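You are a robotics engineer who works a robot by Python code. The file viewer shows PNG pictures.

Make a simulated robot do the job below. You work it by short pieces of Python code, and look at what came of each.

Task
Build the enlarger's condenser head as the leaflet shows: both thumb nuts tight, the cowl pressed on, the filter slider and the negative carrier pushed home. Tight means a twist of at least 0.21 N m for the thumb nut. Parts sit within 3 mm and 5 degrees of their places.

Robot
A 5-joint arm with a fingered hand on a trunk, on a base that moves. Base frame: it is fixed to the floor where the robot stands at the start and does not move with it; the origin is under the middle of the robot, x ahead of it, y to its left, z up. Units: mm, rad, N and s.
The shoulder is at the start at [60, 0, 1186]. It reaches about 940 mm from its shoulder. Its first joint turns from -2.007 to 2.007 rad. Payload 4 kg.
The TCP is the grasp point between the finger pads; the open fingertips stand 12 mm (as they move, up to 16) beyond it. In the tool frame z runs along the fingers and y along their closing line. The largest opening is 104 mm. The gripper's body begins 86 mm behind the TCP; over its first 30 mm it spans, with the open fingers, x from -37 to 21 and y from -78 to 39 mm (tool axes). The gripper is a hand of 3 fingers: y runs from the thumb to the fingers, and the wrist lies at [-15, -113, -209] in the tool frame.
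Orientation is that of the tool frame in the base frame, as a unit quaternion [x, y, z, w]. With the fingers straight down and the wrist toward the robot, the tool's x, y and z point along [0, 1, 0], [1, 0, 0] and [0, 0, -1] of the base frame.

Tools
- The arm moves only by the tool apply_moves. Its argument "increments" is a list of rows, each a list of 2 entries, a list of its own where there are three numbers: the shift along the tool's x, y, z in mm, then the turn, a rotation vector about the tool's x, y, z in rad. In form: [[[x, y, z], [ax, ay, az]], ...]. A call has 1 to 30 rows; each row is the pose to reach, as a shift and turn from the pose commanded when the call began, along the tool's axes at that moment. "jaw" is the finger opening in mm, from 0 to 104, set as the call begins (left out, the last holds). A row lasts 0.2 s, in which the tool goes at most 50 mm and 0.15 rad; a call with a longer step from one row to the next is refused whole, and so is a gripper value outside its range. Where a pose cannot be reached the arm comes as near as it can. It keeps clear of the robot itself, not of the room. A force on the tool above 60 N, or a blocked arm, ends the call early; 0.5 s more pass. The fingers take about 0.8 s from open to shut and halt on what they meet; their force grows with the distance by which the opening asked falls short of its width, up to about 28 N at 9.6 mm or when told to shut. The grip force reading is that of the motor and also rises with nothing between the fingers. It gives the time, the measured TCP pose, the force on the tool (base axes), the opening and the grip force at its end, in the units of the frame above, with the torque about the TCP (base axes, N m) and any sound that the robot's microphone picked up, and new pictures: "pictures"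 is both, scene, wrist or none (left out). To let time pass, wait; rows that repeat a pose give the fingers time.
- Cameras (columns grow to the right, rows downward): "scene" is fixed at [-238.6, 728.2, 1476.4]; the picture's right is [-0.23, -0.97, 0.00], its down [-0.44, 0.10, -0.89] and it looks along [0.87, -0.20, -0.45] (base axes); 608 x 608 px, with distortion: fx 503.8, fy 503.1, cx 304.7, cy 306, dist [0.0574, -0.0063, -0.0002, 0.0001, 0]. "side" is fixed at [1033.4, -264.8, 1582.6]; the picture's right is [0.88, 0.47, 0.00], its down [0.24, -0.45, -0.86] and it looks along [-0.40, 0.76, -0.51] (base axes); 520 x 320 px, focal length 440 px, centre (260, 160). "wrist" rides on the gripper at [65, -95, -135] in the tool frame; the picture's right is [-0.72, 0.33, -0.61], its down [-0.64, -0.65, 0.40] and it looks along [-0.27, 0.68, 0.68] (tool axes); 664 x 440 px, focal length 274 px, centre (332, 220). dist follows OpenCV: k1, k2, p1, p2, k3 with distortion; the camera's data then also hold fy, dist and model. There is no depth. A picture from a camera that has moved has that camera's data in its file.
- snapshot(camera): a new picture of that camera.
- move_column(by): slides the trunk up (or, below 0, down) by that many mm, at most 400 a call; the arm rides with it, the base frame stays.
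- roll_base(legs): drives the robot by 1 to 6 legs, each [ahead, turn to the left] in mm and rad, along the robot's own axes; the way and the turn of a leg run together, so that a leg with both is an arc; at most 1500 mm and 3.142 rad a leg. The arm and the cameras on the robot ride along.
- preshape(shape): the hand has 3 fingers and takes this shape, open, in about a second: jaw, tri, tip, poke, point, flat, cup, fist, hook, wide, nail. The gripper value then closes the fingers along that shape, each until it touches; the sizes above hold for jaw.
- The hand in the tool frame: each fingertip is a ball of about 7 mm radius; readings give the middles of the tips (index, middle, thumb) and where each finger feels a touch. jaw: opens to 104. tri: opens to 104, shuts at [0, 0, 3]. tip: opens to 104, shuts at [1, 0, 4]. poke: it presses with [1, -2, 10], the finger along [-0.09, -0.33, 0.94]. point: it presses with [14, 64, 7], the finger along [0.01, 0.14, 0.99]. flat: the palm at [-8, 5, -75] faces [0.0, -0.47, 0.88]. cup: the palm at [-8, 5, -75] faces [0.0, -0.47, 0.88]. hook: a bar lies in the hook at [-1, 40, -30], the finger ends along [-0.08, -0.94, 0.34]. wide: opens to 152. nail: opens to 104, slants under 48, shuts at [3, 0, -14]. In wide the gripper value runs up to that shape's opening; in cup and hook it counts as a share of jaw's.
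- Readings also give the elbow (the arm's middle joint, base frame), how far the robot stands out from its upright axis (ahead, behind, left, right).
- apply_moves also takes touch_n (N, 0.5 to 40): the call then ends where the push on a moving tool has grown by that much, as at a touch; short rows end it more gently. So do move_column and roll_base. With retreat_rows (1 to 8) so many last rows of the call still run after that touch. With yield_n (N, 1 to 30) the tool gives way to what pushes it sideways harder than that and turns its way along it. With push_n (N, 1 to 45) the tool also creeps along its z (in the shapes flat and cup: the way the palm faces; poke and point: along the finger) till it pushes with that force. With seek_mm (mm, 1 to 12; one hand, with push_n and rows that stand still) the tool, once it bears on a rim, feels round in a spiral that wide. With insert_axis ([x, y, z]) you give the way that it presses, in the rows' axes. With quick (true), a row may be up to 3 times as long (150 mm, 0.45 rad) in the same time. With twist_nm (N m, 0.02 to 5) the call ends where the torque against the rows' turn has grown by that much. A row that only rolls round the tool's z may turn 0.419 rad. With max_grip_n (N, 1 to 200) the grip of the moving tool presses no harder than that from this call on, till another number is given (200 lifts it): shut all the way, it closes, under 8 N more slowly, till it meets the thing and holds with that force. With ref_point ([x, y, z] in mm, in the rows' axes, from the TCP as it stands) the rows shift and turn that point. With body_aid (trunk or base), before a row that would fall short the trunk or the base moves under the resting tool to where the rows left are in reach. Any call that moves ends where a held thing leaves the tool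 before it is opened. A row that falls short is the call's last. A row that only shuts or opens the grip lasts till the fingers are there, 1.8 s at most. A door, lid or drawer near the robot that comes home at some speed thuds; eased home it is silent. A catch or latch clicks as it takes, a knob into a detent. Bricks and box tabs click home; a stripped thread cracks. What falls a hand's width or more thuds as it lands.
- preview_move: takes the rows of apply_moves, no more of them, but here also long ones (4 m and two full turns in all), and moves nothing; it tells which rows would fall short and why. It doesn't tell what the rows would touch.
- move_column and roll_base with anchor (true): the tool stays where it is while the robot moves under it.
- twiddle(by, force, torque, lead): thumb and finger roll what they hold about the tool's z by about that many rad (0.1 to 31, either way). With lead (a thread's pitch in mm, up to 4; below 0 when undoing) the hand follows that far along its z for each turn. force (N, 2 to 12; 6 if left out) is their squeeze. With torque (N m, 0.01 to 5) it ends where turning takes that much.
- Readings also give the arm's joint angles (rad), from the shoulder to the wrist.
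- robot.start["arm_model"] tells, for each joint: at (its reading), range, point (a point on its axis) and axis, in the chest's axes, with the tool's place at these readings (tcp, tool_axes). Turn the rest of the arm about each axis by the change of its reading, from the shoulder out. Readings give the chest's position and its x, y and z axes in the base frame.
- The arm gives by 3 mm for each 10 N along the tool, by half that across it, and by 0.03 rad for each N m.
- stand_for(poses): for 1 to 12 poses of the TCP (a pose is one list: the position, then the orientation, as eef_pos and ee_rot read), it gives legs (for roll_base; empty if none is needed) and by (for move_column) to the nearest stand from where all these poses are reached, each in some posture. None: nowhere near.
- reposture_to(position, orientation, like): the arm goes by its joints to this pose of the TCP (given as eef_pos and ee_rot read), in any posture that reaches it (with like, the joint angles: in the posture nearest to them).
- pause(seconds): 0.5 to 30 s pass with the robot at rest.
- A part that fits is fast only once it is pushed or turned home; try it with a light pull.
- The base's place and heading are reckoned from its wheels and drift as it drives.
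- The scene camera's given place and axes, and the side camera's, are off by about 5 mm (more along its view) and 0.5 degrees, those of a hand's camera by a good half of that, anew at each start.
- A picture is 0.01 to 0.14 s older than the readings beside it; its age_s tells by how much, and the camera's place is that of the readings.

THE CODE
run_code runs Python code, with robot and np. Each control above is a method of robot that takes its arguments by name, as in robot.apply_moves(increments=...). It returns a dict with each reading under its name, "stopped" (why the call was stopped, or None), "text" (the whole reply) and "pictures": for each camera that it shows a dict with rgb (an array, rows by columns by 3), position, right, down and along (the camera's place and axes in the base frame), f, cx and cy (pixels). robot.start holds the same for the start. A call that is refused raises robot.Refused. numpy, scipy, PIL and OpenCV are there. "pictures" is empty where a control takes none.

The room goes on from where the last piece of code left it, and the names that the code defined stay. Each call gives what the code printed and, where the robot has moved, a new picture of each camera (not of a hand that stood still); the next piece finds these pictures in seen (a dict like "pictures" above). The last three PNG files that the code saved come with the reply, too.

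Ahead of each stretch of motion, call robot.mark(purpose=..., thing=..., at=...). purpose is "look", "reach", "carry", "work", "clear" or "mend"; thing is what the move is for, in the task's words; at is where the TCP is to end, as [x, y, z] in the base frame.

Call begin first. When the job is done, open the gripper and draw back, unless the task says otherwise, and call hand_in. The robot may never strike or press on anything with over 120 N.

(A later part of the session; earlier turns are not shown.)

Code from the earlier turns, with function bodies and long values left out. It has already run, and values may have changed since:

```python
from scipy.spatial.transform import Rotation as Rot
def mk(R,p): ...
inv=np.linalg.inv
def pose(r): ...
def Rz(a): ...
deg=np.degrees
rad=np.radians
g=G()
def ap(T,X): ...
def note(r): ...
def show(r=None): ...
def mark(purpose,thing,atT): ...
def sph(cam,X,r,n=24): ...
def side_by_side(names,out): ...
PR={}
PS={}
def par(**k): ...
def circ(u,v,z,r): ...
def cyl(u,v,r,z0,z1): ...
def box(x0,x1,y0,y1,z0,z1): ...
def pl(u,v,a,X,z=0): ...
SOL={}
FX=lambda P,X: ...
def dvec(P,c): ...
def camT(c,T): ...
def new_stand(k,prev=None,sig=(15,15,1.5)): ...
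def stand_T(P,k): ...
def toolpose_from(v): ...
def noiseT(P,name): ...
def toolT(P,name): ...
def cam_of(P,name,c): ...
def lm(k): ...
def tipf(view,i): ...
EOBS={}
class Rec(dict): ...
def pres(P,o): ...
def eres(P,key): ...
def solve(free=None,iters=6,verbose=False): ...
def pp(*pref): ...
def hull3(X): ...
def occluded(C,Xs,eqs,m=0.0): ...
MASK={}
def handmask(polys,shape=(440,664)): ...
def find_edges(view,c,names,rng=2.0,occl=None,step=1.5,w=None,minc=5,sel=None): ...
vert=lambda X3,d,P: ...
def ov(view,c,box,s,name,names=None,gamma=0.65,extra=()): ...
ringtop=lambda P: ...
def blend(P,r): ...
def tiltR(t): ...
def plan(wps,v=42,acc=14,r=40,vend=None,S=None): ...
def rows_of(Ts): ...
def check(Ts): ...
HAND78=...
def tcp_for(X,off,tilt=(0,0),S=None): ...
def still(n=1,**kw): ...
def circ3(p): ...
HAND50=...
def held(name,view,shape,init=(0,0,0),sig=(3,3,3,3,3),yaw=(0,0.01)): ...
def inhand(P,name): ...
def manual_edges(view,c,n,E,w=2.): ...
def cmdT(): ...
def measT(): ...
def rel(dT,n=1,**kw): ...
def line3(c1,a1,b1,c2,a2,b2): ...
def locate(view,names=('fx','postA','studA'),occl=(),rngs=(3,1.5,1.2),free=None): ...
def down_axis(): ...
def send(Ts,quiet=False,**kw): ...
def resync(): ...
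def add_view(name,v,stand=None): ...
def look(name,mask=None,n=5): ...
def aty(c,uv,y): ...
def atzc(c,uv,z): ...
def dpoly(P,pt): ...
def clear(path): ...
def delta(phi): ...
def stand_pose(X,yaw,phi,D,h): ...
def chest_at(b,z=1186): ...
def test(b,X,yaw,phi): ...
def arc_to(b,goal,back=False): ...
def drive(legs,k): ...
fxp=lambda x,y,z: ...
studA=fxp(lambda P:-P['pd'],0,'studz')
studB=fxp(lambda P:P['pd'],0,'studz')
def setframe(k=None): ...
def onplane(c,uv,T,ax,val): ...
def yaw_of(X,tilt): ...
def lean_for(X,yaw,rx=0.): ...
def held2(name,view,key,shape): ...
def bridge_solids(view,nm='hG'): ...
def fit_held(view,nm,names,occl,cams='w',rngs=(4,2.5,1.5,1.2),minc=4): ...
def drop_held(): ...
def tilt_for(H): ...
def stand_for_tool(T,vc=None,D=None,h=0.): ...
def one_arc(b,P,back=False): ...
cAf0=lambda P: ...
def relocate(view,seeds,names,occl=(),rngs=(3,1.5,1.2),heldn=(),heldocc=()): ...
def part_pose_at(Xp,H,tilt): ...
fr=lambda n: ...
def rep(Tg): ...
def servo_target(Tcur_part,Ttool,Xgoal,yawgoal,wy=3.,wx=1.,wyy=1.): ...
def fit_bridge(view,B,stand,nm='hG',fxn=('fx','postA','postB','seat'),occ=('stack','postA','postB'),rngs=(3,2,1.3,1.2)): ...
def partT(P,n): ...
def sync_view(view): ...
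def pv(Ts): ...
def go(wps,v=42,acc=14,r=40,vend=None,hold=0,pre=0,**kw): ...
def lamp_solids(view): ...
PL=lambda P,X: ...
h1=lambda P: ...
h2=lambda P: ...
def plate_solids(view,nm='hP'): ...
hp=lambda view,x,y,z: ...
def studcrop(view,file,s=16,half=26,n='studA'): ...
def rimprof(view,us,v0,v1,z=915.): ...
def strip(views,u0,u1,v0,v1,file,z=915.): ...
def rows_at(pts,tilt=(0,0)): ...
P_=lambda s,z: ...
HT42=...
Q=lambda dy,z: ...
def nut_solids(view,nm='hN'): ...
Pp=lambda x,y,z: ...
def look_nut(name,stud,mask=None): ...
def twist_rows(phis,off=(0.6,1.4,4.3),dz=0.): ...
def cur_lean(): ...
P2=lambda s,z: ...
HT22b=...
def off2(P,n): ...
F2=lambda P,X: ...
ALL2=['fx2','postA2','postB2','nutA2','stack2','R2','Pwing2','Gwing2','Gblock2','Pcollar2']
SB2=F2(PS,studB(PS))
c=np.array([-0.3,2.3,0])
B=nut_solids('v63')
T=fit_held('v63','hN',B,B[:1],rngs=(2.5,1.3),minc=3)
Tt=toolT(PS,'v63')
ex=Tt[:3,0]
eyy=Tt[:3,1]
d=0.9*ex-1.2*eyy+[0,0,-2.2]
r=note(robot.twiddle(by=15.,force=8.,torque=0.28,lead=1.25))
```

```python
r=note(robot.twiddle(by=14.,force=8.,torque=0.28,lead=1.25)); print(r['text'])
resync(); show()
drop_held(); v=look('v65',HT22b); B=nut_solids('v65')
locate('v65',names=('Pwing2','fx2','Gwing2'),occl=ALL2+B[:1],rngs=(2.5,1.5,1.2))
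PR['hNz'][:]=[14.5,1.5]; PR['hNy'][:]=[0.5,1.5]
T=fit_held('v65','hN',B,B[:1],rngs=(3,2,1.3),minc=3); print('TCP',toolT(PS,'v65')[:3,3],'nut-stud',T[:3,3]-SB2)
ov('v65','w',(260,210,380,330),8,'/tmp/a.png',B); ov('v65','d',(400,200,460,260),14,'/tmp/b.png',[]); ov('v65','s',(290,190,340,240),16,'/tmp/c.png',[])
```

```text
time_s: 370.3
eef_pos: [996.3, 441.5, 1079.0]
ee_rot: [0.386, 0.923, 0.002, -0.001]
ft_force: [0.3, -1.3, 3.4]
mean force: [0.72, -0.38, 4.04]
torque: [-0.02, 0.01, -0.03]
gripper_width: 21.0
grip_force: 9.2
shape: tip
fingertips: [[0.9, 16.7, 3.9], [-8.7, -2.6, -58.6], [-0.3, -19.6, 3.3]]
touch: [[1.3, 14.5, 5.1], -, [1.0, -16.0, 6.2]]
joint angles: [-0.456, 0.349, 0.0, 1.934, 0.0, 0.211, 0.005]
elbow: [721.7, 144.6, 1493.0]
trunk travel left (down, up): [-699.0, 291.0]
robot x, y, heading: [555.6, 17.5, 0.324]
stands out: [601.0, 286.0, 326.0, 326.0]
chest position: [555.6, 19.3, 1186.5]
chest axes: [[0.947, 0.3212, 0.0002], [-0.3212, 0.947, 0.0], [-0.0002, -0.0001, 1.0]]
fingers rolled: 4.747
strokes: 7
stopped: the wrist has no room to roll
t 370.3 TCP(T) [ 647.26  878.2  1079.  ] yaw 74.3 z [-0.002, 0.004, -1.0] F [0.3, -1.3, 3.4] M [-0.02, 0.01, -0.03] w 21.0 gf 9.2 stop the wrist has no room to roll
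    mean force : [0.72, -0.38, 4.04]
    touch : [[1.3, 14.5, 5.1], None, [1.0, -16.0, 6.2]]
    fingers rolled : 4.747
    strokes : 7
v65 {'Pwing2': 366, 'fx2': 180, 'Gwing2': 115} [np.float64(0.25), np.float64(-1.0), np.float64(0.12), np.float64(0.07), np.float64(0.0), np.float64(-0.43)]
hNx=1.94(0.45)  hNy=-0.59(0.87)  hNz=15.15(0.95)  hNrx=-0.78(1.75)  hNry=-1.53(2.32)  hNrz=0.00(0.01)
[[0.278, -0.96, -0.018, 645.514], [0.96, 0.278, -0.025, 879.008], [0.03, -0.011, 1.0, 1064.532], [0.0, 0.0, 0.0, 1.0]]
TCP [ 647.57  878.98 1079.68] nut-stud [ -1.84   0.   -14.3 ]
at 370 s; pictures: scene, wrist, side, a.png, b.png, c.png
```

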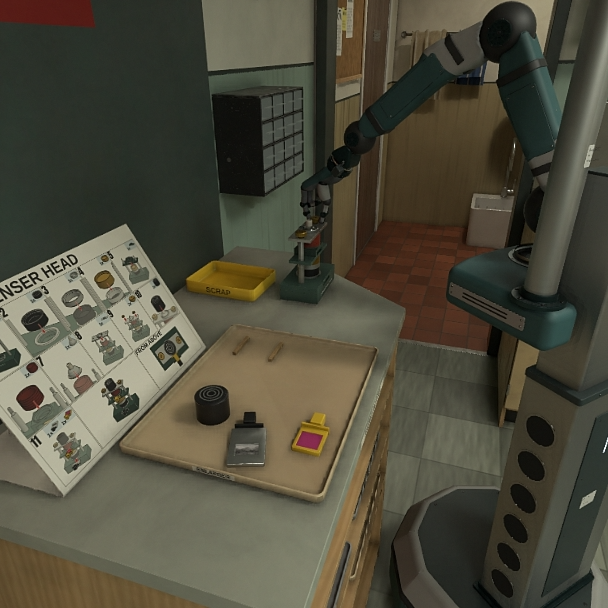

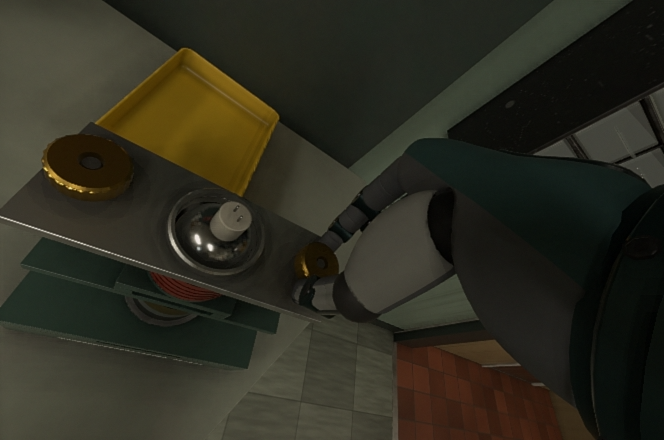

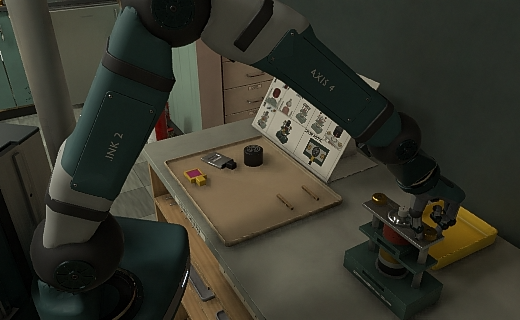

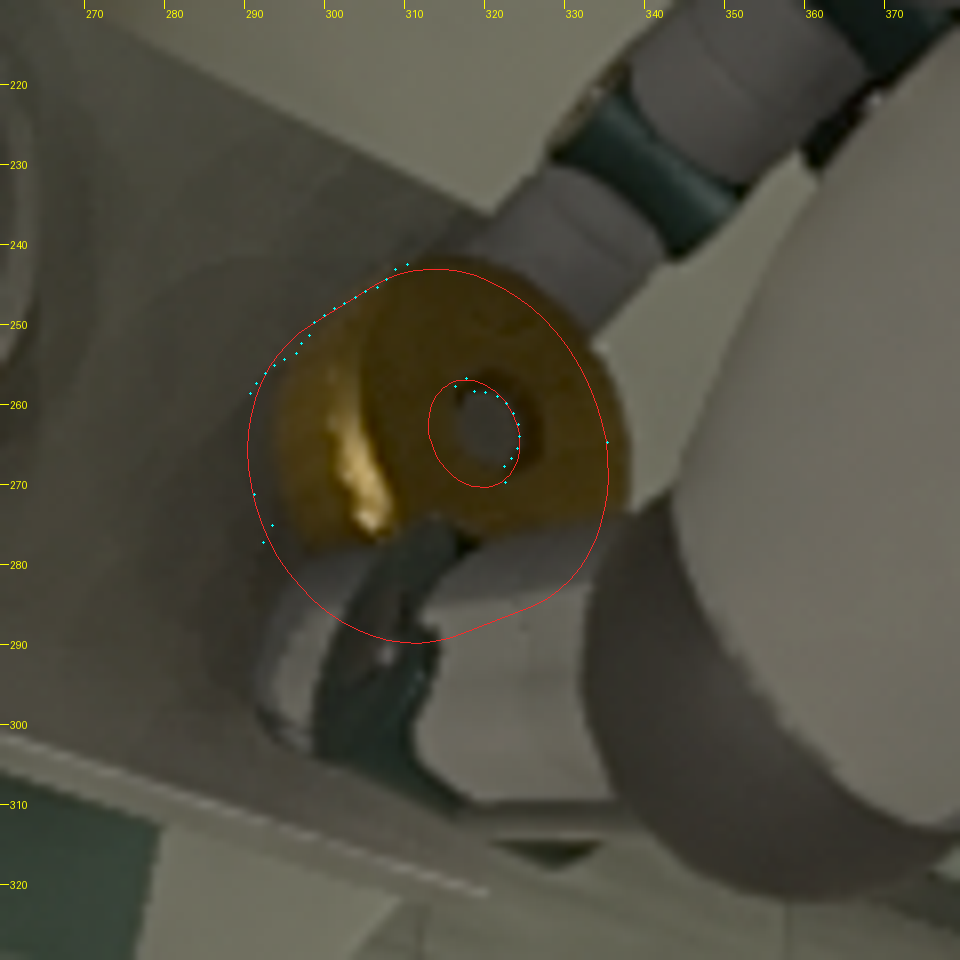

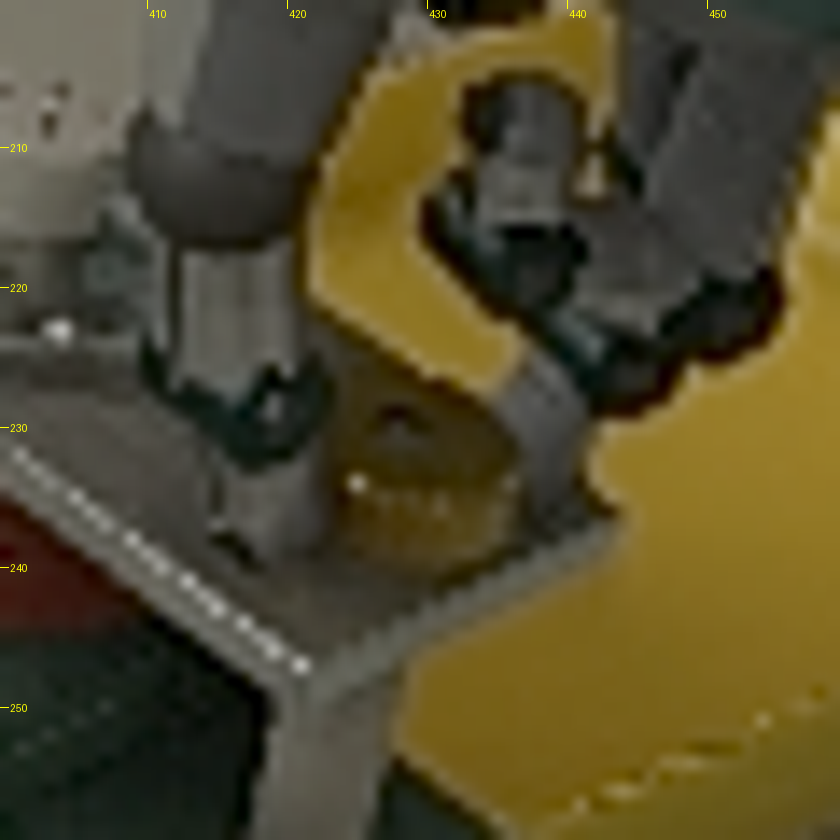

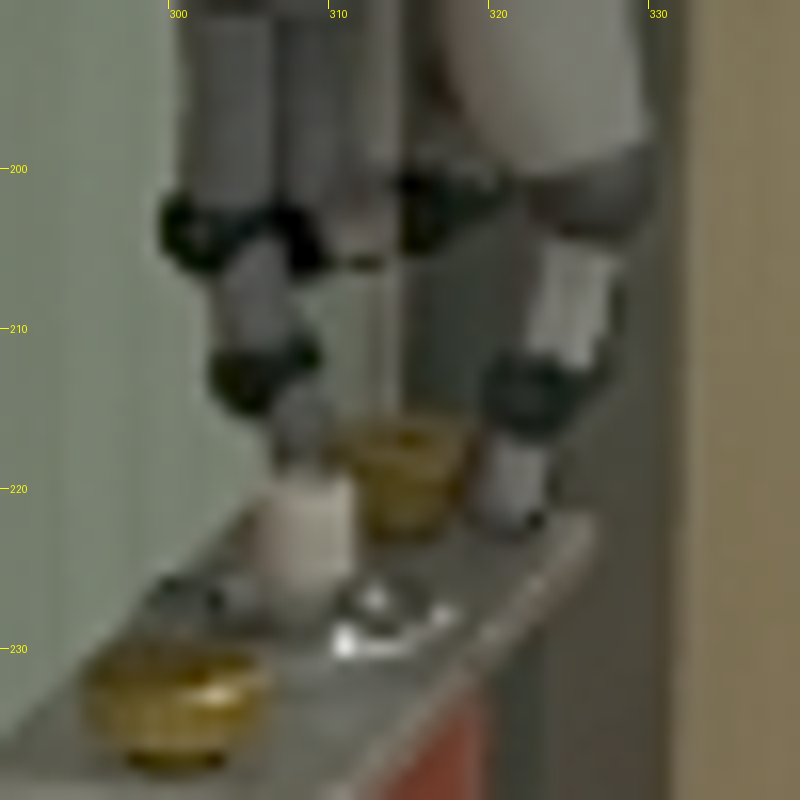

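```python
r=still(1,jaw=12,max_grip_n=200); print(g.r['fingertips'])
off=(0.6,0.2,4.3)
r=send(twist_rows(np.arange(1,9)*1.5,off=off,dz=0.4),twist_nm=0.24); print(g.r['fingertips']); g.tilt=np.array([0,cur_lean()]); print('lean',deg(g.tilt))
MZ=[r['torque'][2]]
for it in range(2):
    if MZ[-1]>=0.26 or g.r['gripper_width']<15: break
    l0=deg(g.tilt[1]); n=int(np.clip(round((0.30-MZ[-1])/0.023/1.3),2,6))
    r=send(twist_rows(l0+np.arange(1,n+1)*1.3,off=off),twist_nm=max(0.05,0.85*(0.31-MZ[-1]))); print(g.r['fingertips']); g.tilt=np.array([0,cur_lean()]); MZ.append(r['torque'][2]); print('lean',deg(g.tilt))
print(MZ)
if g.r['gripper_width']>=15:
    p=cmdT(); mark('clear','thumb nut',[p[0],p[1],1125])
    r=still(1,jaw=40); print(g.r['fingertips'])
v=look('v66',None)
ov('v66','d',(335,160,475,320),6.5,'/tmp/b.png',['Pwing2','fx2'])
```

```text
t 371.4 TCP(T) [ 647.04  878.19 1079.  ] yaw 74.3 z [-0.002, -0.0, -1.0] F [0.2, 0.0, 0.1] M [0.01, -0.03, 0.0] w 21.3 gf 12.6 stop None
    mean force : [0.25, -0.11, 0.56]
    touch : [[0.2, 12.7, 5.6], None, [0.0, -14.7, 2.8]]
    joints allow a turn about the tool's z of : [0.0, 0.0]
    err [ 0.21 -0.07  0.  ] [0.0008, 0.0018, 0.0047] rows 1
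[[-0.4, 17.1, 4.3], [-8.7, -2.9, -59.1], [-0.1, -18.9, 2.3]]
t 373.5 TCP(T) [ 647.41  877.94 1079.2 ] yaw 58.0 z [-0.175, 0.113, -0.978] F [0.5, -2.5, 1.2] M [-0.02, -0.01, 0.15] w 18.5 gf 21.1 stop None
    touch : [[0.9, 12.9, 4.1], None, [-2.1, -14.3, 3.4]]
    joints allow a turn about the tool's z of : [0.0, 0.0]
    err [0.58 0.04 0.1 ] [-0.0028, 0.0001, -0.0013] rows 8
[[0.4, 17.0, 4.1], [-8.7, -2.9, -59.1], [-3.9, -19.2, 2.3]]
lean [ 0. 12.]
t 375.1 TCP(T) [ 646.83  877.95 1080.6 ] yaw 52.2 z [-0.227, 0.182, -0.957] F [3.0, -3.7, 0.6] M [0.0, -0.09, 0.31] w 18.6 gf 20.7 stop stopped in row 5: the torque grew by the amount asked; the commanded pose is now the measured one
    touch : [[-0.9, 14.2, 4.2], None, [-1.1, -14.4, 3.2]]
    joints allow a turn about the tool's z of : [0.0, 0.0]
    stopped in row 5 : the torque grew by the amount asked; the commanded pose is now the measured one
    err [ 1.91 -0.2  -1.06] [0.0067, -0.0272, -0.0379] rows 5
[[-0.2, 17.3, 4.6], [-8.7, -2.9, -59.1], [-1.7, -18.6, 2.7]]
lean [ 0.  17.2]
[0.15, 0.31]
t 377.2 TCP(T) [ 646.52  877.89 1080.7 ] yaw 52.1 z [-0.227, 0.183, -0.957] F [-0.2, -0.3, 1.6] M [0.0, 0.05, -0.04] w 43.0 gf 0.0 stop None
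    mean force : [1.59, 3.54, 1.33]
    touch : [None, None, [-7.4, -32.0, 11.7]]
    joints allow a turn about the tool's z of : [0.0, 0.0]
    err [ 0.22 -0.24 -0.04] [-0.0018, -0.0045, -0.0103] rows 1
[[-0.2, 28.0, 3.4], [-8.8, -3.9, -46.9], [-0.5, -29.9, 4.1]]
at 377 s; pictures: scene, wrist, side, b.png
```

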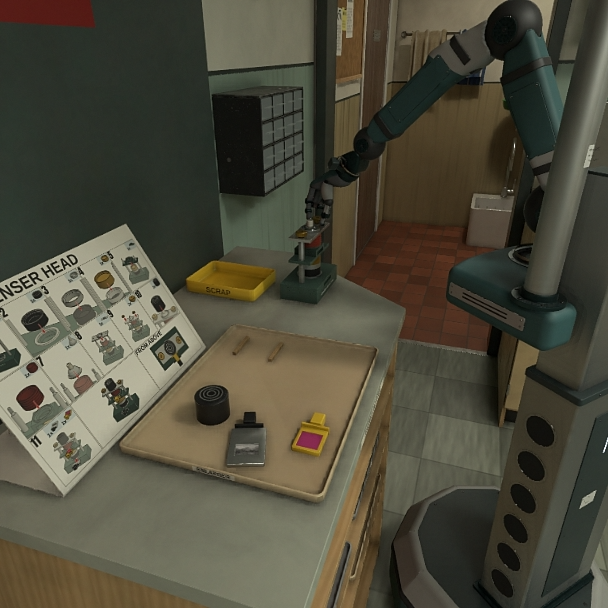

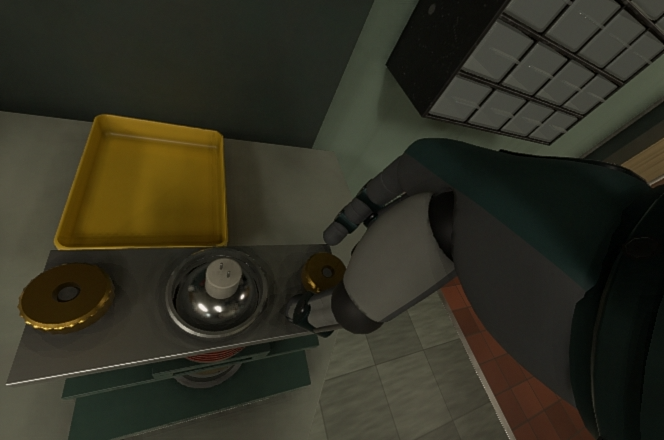

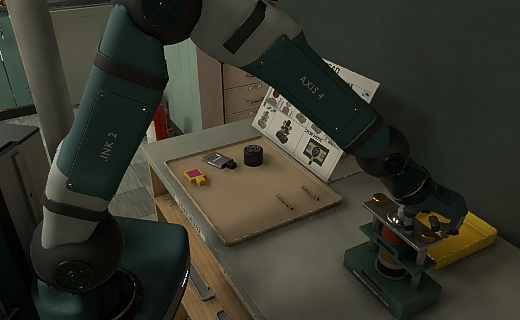

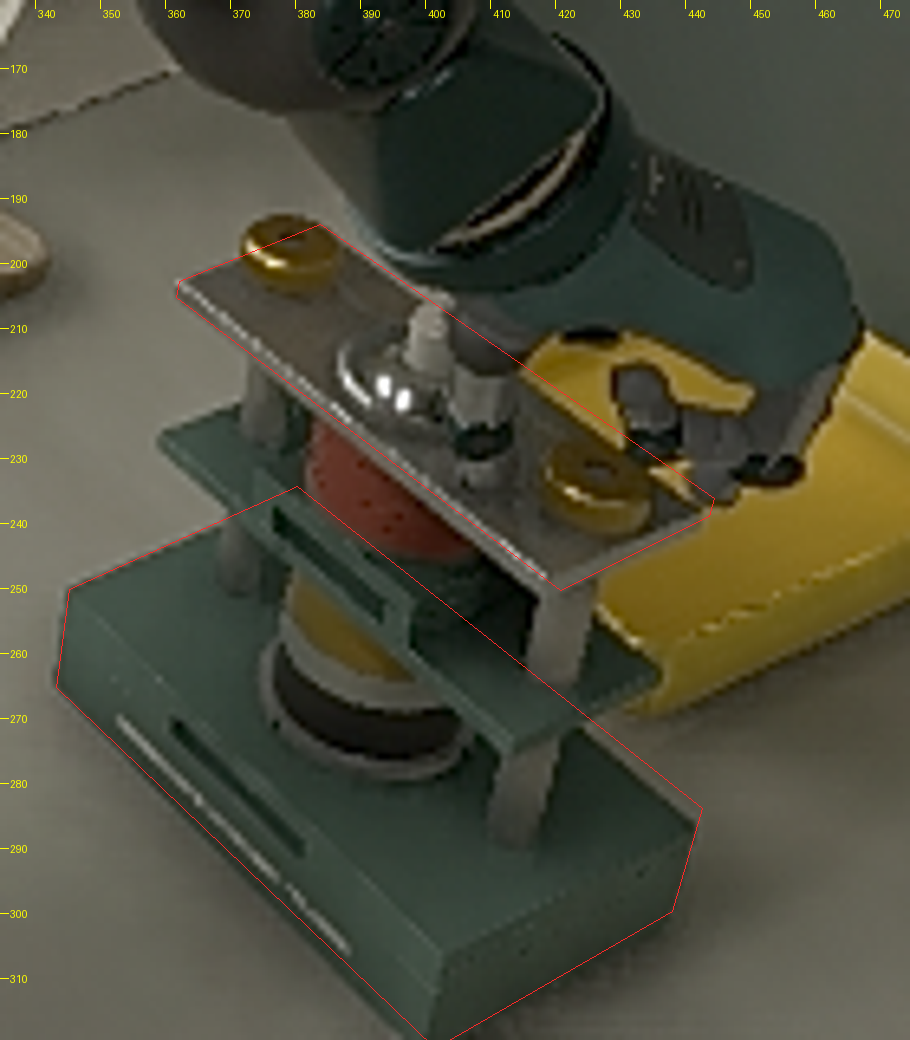

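```python
g.cmd=pose(g.r); p=cmdT()
go([[p[0],p[1],1105,*g.tilt],[p[0]-10,p[1],1135,0,rad(9)],[p[0]-70,p[1]-5,1142,0,rad(3)]],r=18,vend=14)
C=np.array([PS['cowlu'],PS['cowlv']]); mark('reach','cowl',[C[0],C[1],930])
note(robot.preshape(shape='tri')); print(g.r['fingertips'])
go([[450,870,1135,0,0],[C[0],C[1],1050,0,0],[C[0],C[1],975,0,0]],r=45,vend=6,jaw=80); print(g.r['fingertips'])
drop_held(); v=look('v67',HAND78)
ov('v67','w',(130,100,460,400),3.4,'/tmp/a.png',['cowl'])
ov('v67','d',(335,160,475,320),6.5,'/tmp/b.png',['Pwing2','fx2'])
ov('v67','s',(265,190,350,310),8.5,'/tmp/c.png',['Pwing2','fx2'])
```

```text
t 379.1 TCP(T) [ 576.43  873.59 1141.9 ] yaw 77.1 z [-0.056, 0.012, -0.998] F [0.6, 0.6, -1.4] M [-0.01, -0.01, -0.02] w 41.6 gf 0.0 stop None
    joints allow a turn about the tool's z of : [0.0, 0.0]
    err [0.23 0.67 0.11] [0.0008, 0.0052, 0.0035] rows 7
[[8.7, 55.4, 3.7], [-9.4, 52.8, 4.8], [0.0, -58.3, 1.3]]
t 384.9 TCP(T) [ 31.25 873.85 977.5 ] yaw 130.6 z [-0.001, -0.006, -1.0] F [-0.5, -0.8, 0.7] M [0.0, 0.0, 0.0] w 81.4 gf 0.1 stop None
    joints allow a turn about the tool's z of : [0.0, 0.0]
    err [-2.69  2.72 -2.5 ] [0.0036, 0.0044, 0.0072] rows 18
[[8.1, 46.8, 4.2], [-8.8, 46.6, 3.8], [-0.5, -48.2, 3.8]]
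at 385 s; pictures: scene, wrist, side, a.png, b.png, c.png
```

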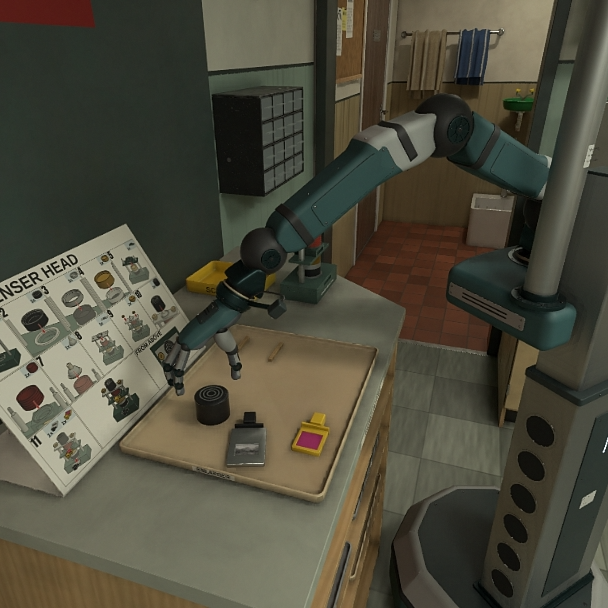

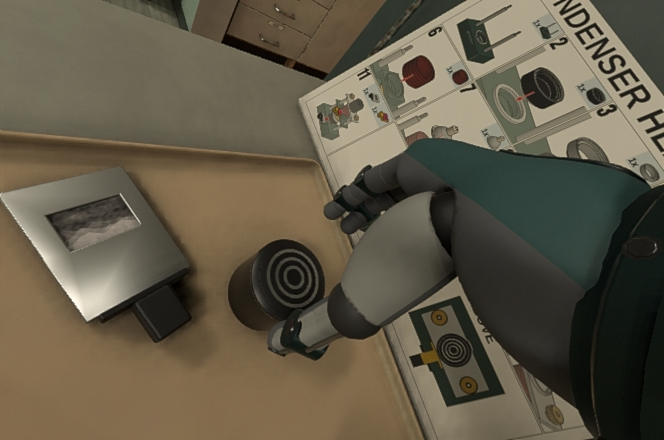

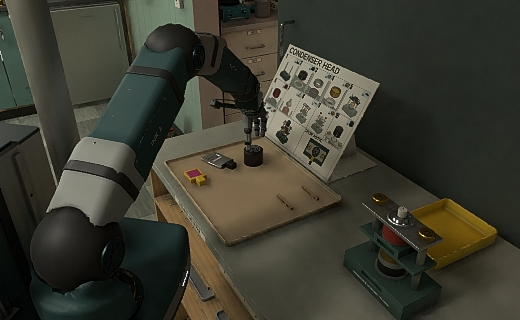

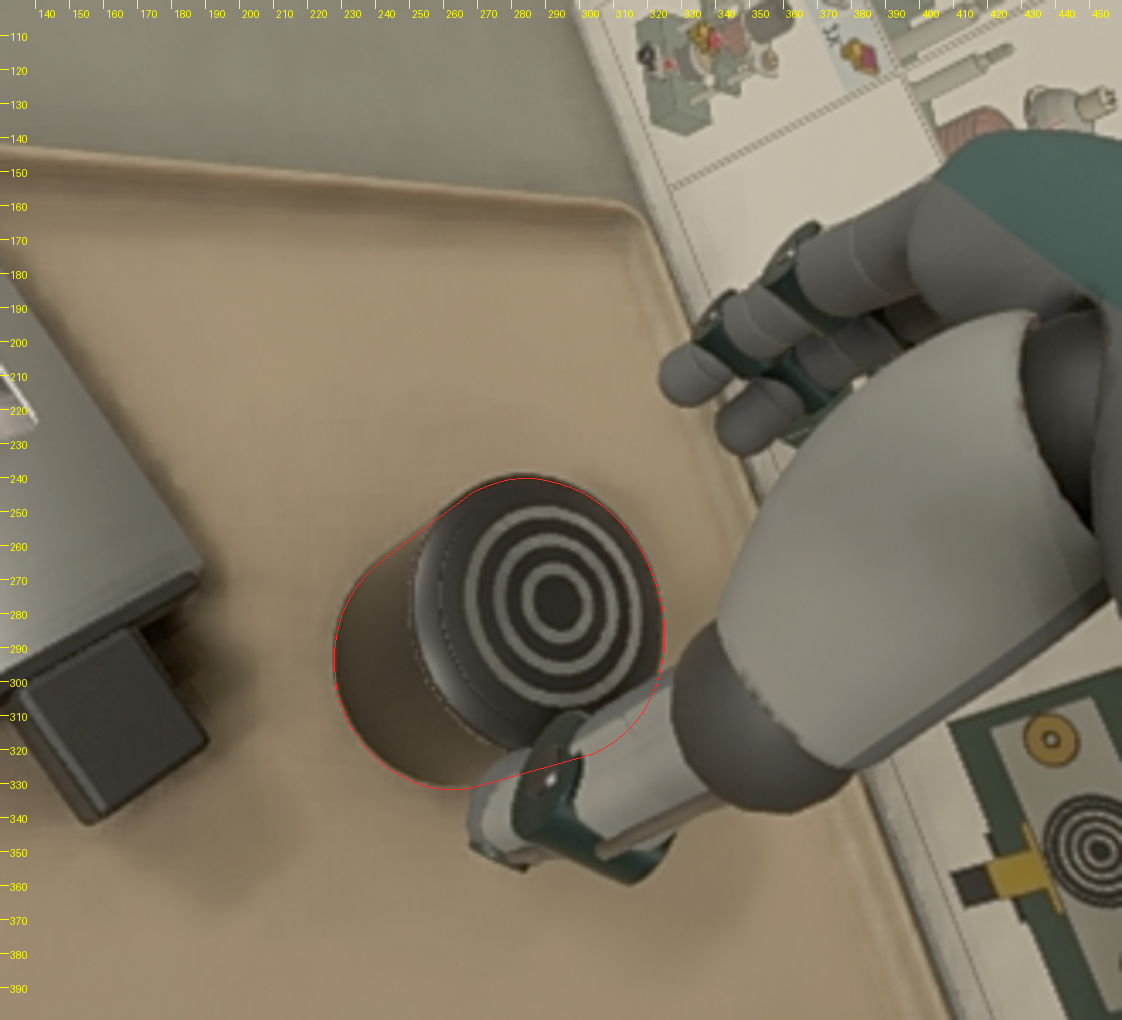

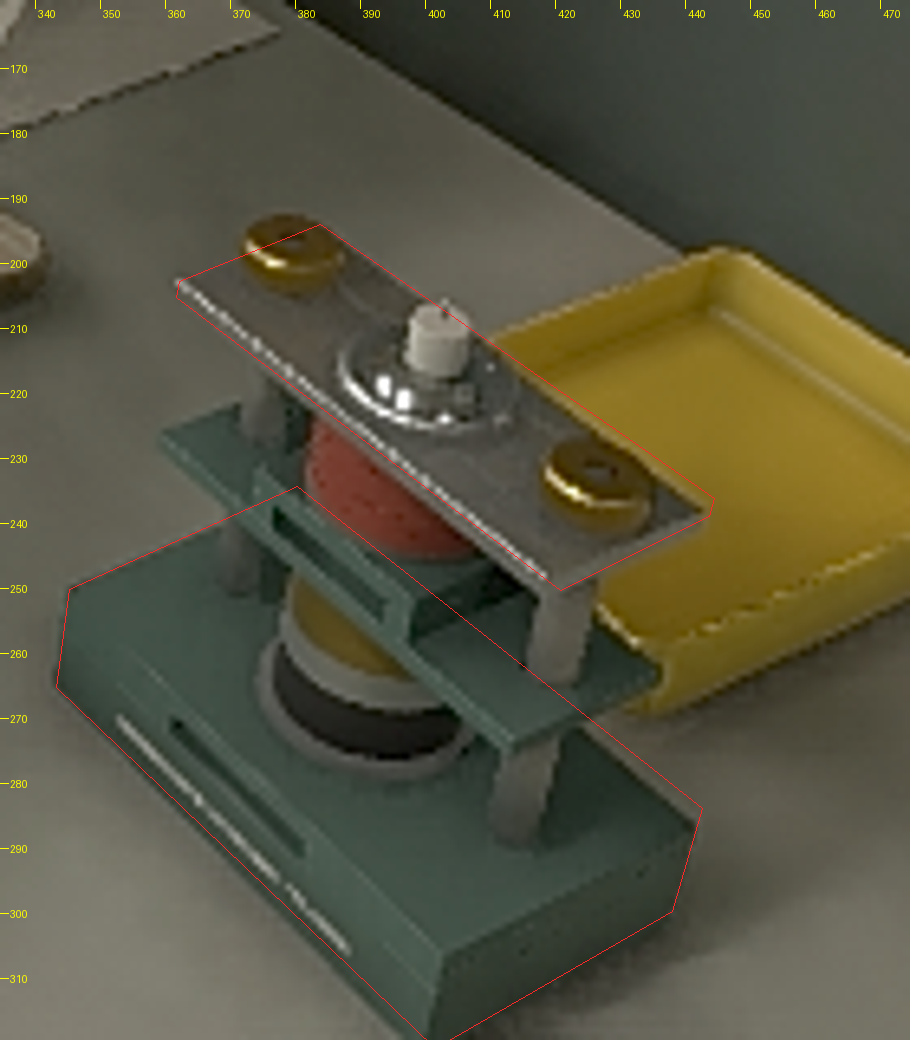

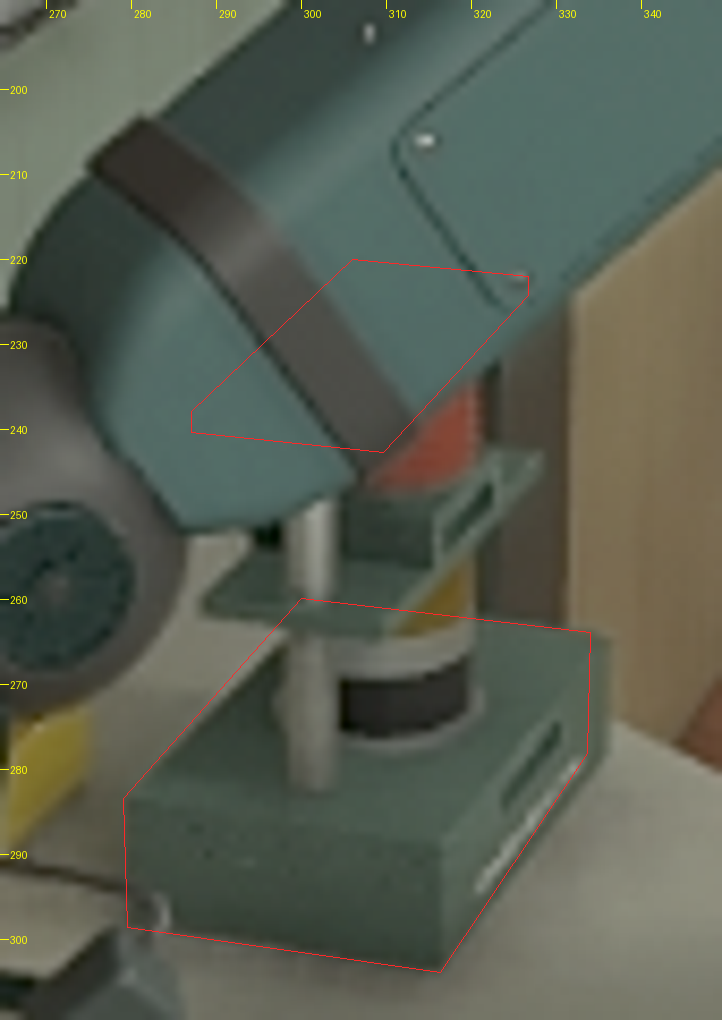

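```python
def fix_cmd(thT):
    g.cmd[:3,:3]=Rot.from_rotvec(g.T_TO[:3,:3].T@np.array(thT)).as_matrix()@g.cmd[:3,:3]
fix_cmd([0,0.004,-0.0058])
locate('v67',names=('cowl',),rngs=(2.5,1.5,1.2)); Tt=toolT(PS,'v67'); print(Tt[:3,3],ap(inv(Tt),[*C,930]))
for k in list(EOBS):
    if k[2].endswith('2') and k[2] not in('nut2','brh2'): EOBS.pop(k)
par(F2u=(-0.5,3),F2v=(-4,3),F2a=(-2.3,2),P2u=(-0.3,0.7),P2v=(0,0.7),P2a=(-0.3,0.6),G2u=(0,0.7),G2v=(0.3,0.7),G2a=(0,0.6))
SOL['nutB']=lambda P:ap(mk(np.eye(3),studB(P)*[1,1,0]+[0,0,P['Pz']+6.3]),cyl(0,0,P['nut1r'],P['nut1b']-905,P['nut1t']-905))
SOL['nutB2']=lambda P:F2(P,SOL['nutB'](P)); ALL2=list(set(ALL2+['nutB2']))
MASK['v66','w']=HT42
MASK['v67','s']=handmask([[[200,150],[400,150],[332,226],[307,250],[286,256],[270,275],[200,275]],[[260,288],[286,288],[290,315],[260,315]]],shape=(608,608))
for rg in(1.6,1.2,1.0):
    for c in 'sd': find_edges('v67',c,['fx2','Pwing2','Gwing2'],rng=rg,minc=4,occl=ALL2)
    solve(iters=2,free=lambda n:n[:2] in('F2',))
pp('F2')
ov('v66','w',(0,220,360,440),3.4,'/tmp/a.png',['Pwing2','fx2','Gwing2','nutA2','nutB2','Pcollar2'])
ov('v67','d',(335,160,475,320),6.5,'/tmp/b.png',['Pwing2','fx2','Gwing2'])
ov('v67','s',(265,190,350,310),8.5,'/tmp/c.png',['Pwing2','fx2','Gwing2'])
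```

```text
v67 {'cowl': 146} [np.float64(0.9), np.float64(-0.28), np.float64(-0.41), np.float64(0.0), np.float64(-0.03), np.float64(0.0)]
[ 31.47 874.35 977.93] [ 3.1  -3.01 47.94]
F2u=1.29(0.17)  F2v=-4.53(0.12)  F2a=-1.95(0.14)
at 385 s; pictures: a.png, b.png, c.png
```

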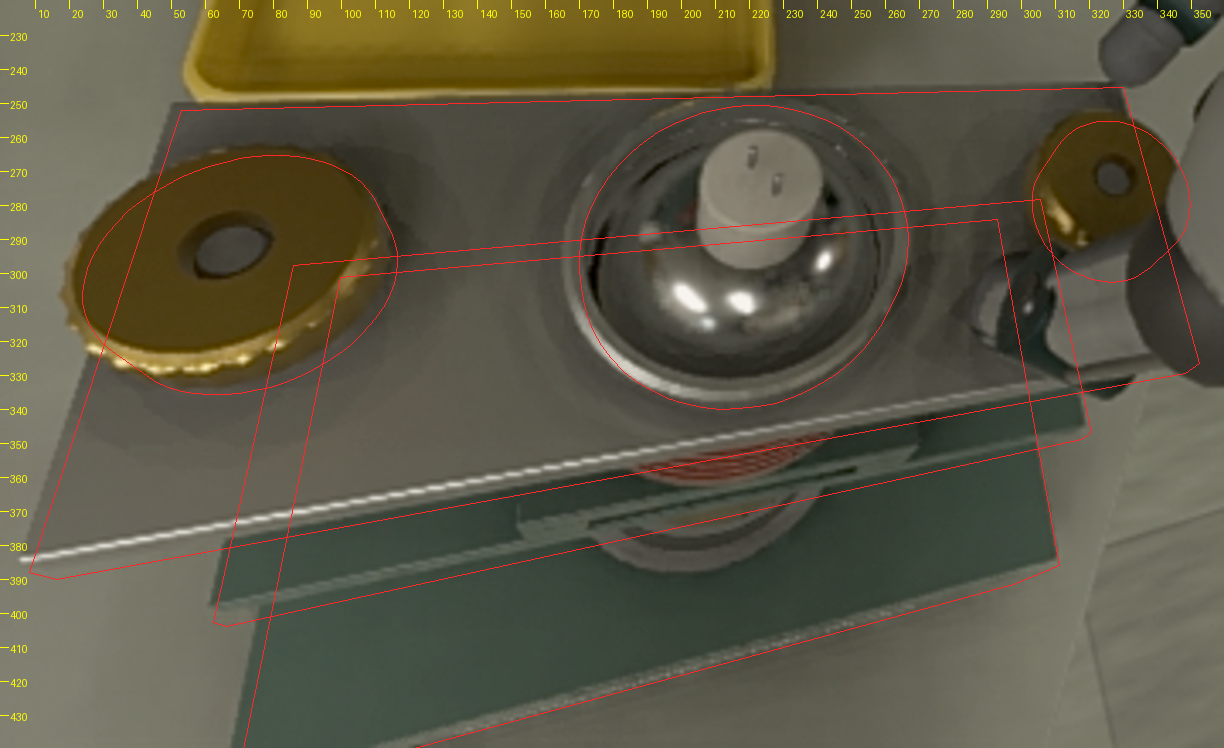

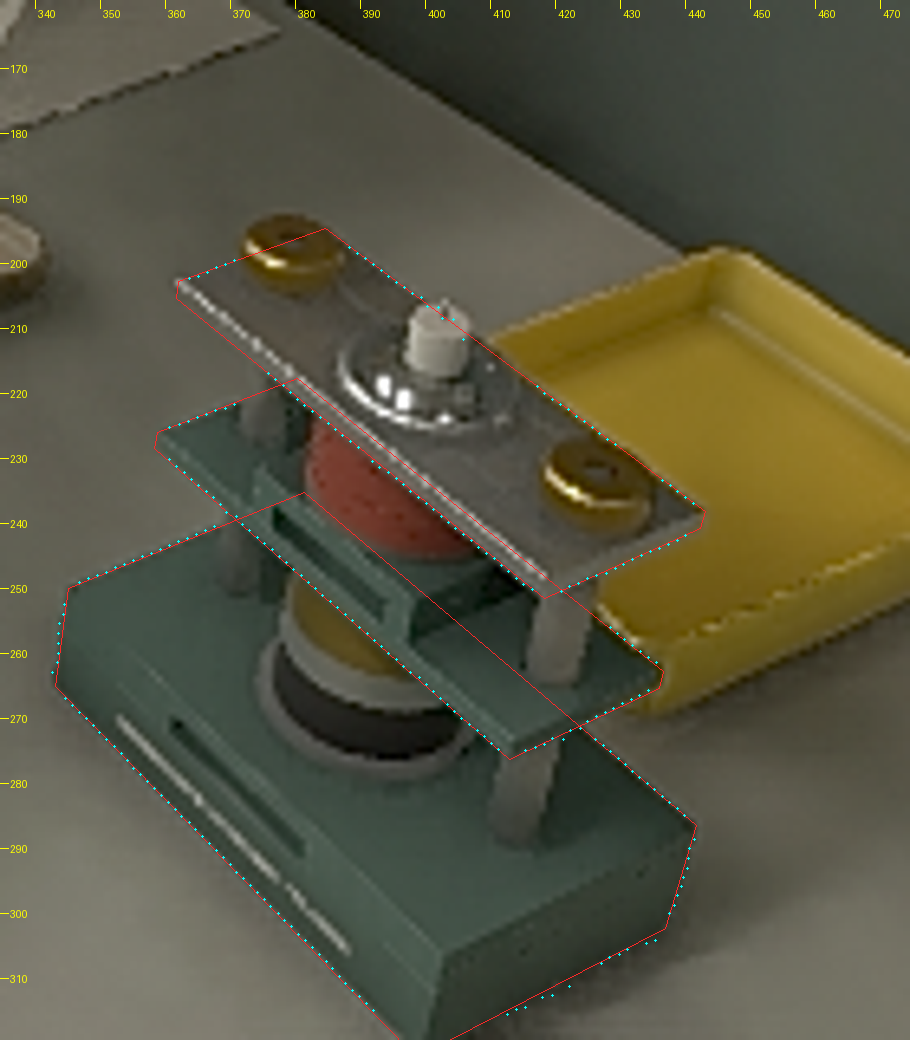

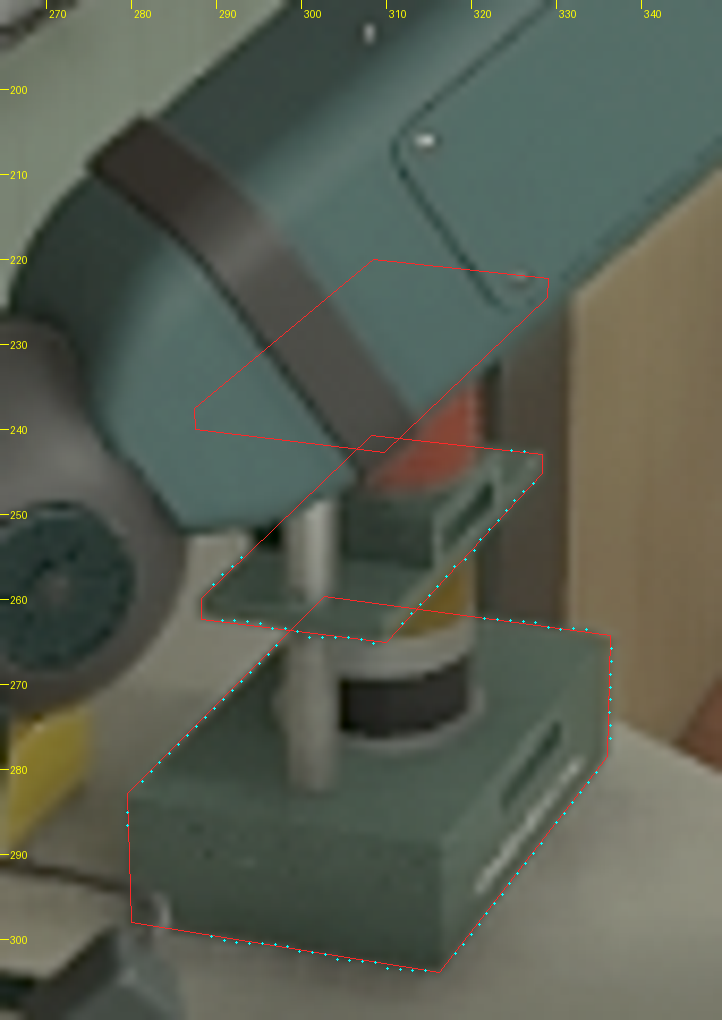

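```python
sync_view('v67')
ey3=Tt[:2,1]; Cg=C+0.3*ey3
r=go([[Cg[0],Cg[1],962,0,0],[Cg[0],Cg[1],929,0,0]],v=14,acc=7,r=8,vend=4)
r=still(1,jaw=0,max_grip_n=20); print(g.r['fingertips'])
v=look('v68',HAND50); 
ov('v68','w',(180,130,460,380),4,'/tmp/a.png',['cowl'])
```

```text
t 386.4 TCP(T) [ 30.15 868.72 928.9 ] yaw 130.8 z [-0.0, -0.003, -1.0] F [-1.1, 0.0, 0.4] M [0.0, 0.03, -0.01] w 81.4 gf 0.1 stop None
    joints allow a turn about the tool's z of : [0.0, 0.0]
    err [ 1.51 -0.72  0.1 ] [0.0018, 0.0022, 0.0029] rows 6
t 388.1 TCP(T) [ 31.18 869.54 929.3 ] yaw 130.8 z [-0.002, -0.001, -1.0] F [-0.7, 0.8, 0.1] M [-0.02, 0.04, 0.03] w 54.3 gf 11.1 stop None
    mean force : [0.06, -0.02, 0.11]
    touch : [[8.0, 25.0, 3.2], None, [-1.2, -30.9, 3.6]]
    joints allow a turn about the tool's z of : [0.0, 0.0]
    err [ 0.2  -0.78 -0.3 ] [-0.0002, 0.002, 0.0029] rows 1
[[8.9, 31.4, 4.2], [-8.8, 33.4, 3.6], [0.5, -37.6, 3.1]]
at 388 s; pictures: scene, wrist, side, a.png
```

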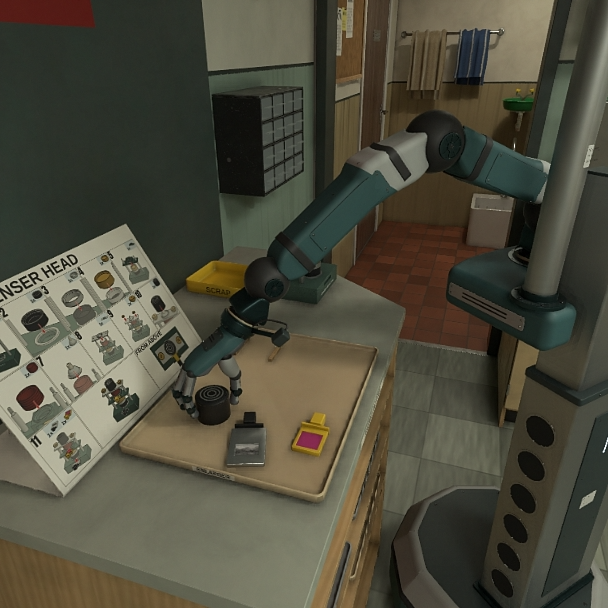

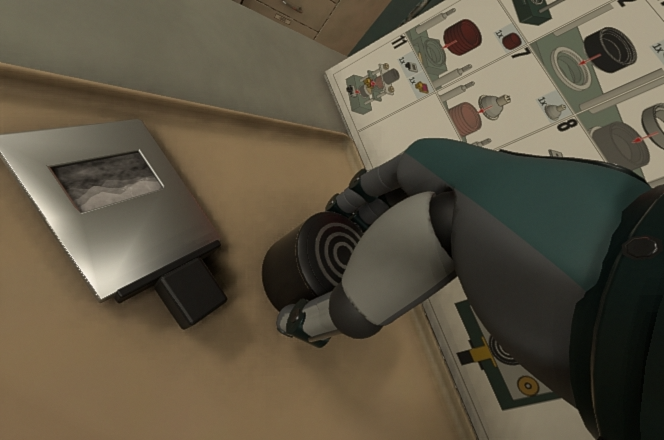

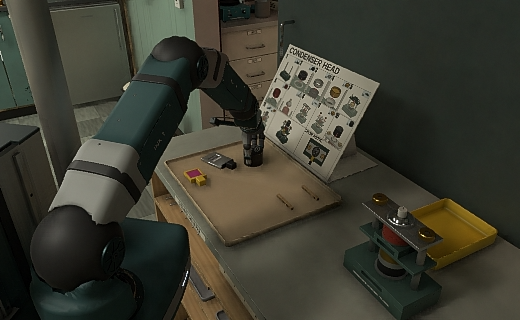

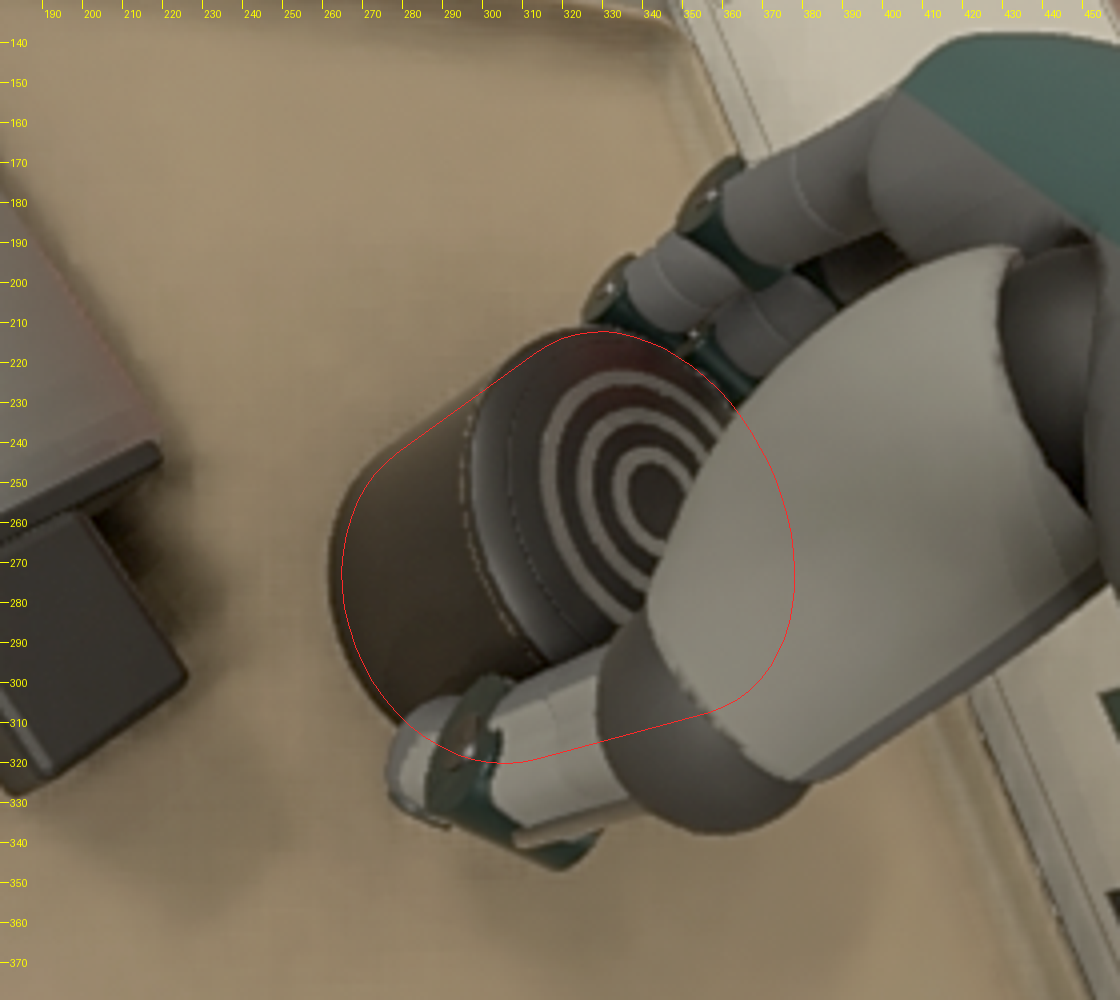

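```python
resync()
def cowl_solids(view,nm='hC'): return [held2(nm,view,'cowlb',lambda P:cyl(0,0,P['cowlr'],0,P['cowlt']-P['cowlb']))]
par(hCx=(2.,3),hCy=(-1.5,2),hCz=(24.3,0.8),hCrx=(0,1),hCry=(0,1),hCrz=(0,0.01))
HC=handmask([[[272,320],[280,303],[302,294],[330,288],[340,262],[360,228],[345,214],[320,208],[330,188],[360,164],[405,135],[500,140],[664,180],[664,440],[590,440],[490,345],[455,285],[385,330],[360,343],[320,352],[278,338]]])
MASK['v68','w']=HC; B=cowl_solids('v68'); T=fit_held('v68','hC',B,B,rngs=(4,2.5,1.3),minc=3)
H=inhand(PS,'hC'); CC=F2(PS,ap(off2(PS,'P2'),np.array([PS['Pu'],PS['Pv'],1083.]))); print(CC)
pc=tcp_for(CC,H[:3,3],(0,0)); mark('carry','cowl',pc-[0,0,17])
p=cmdT(); go([[p[0],p[1],1000],[400,875,1150],[pc[0],pc[1],1150],pc],r=28,vend=5,pre=1); print(g.r['fingertips'])
drop_held(); v=look('v69',HC); B=cowl_solids('v69')
ov('v69','w',(120,150,460,420),3.4,'/tmp/a.png',B+['Pwing2','fx2','nutA2','Gwing2','Pcollar2'])
```

```text
hCx=0.26(0.11)  hCy=-1.57(0.29)  hCz=23.07(0.35)  hCrx=0.25(0.32)  hCry=0.08(0.78)  hCrz=-0.00(0.01)
[[-0.655, -0.756, 0.004, 30.366], [0.756, -0.655, 0.006, 866.88], [-0.002, 0.007, 1.0, 906.462], [0.0, 0.0, 0.0, 1.0]]
[ 587.82  874.87 1083.  ]
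t 392.7 TCP(T) [ 587.16  879.02 1104.2 ] yaw 80.4 z [-0.004, 0.001, -1.0] F [0.2, 0.2, -0.2] M [-0.01, 0.0, 0.0] w 45.8 gf 19.9 stop None
    touch : [[8.7, 25.9, 4.3], [-8.0, 27.2, 4.7], [0.0, -29.9, 3.5]]
    joints allow a turn about the tool's z of : [0.0, 0.0]
    err [1.62 2.4  1.87] [-0.0005, 0.0044, -0.0021] rows 21
[[9.9, 30.4, 3.7], [-9.3, 30.6, 3.9], [1.6, -34.5, 2.9]]
Traceback (most recent call last):
  File "code133", line 10, in <module>
    ov('v69','w',(120,150,460,420),3.4,'/tmp/a.png',B+['Pwing2','fx2','nutA2','Gwing2','Pcollar2'])
    ~~^^^^^^^^^^^^^^^^^^^^^^^^^^^^^^^^^^^^^^^^^^^^^^^^^^^^^^^^^^^^^^^^^^^^^^^^^^^^^^^^^^^^^^^^^^^^^
  File "code13", line 58, in ov
    uv=(cam.proj(X)-box[:2])*s; hv=ConvexHull(uv).vertices; d.line([tuple(x) for x in uv[np.r_[hv,hv[0]]]],fill=(255,40,40))
                                   ~~~~~~~~~~^^^^
scipy.spatial._qhull.QhullError: QH6214 qhull input error: not enough points(2) to construct initial simplex (need 3)

While executing:  | qhull i Qt
Options selected for Qhull 2020.2.r 2020/08/31:
  run-id 1019022515  incidence  Qtriangulate  _pre-merge  _zero-centrum
  _maxoutside  0
at 393 s; pictures: scene, wrist, side, a.png
```

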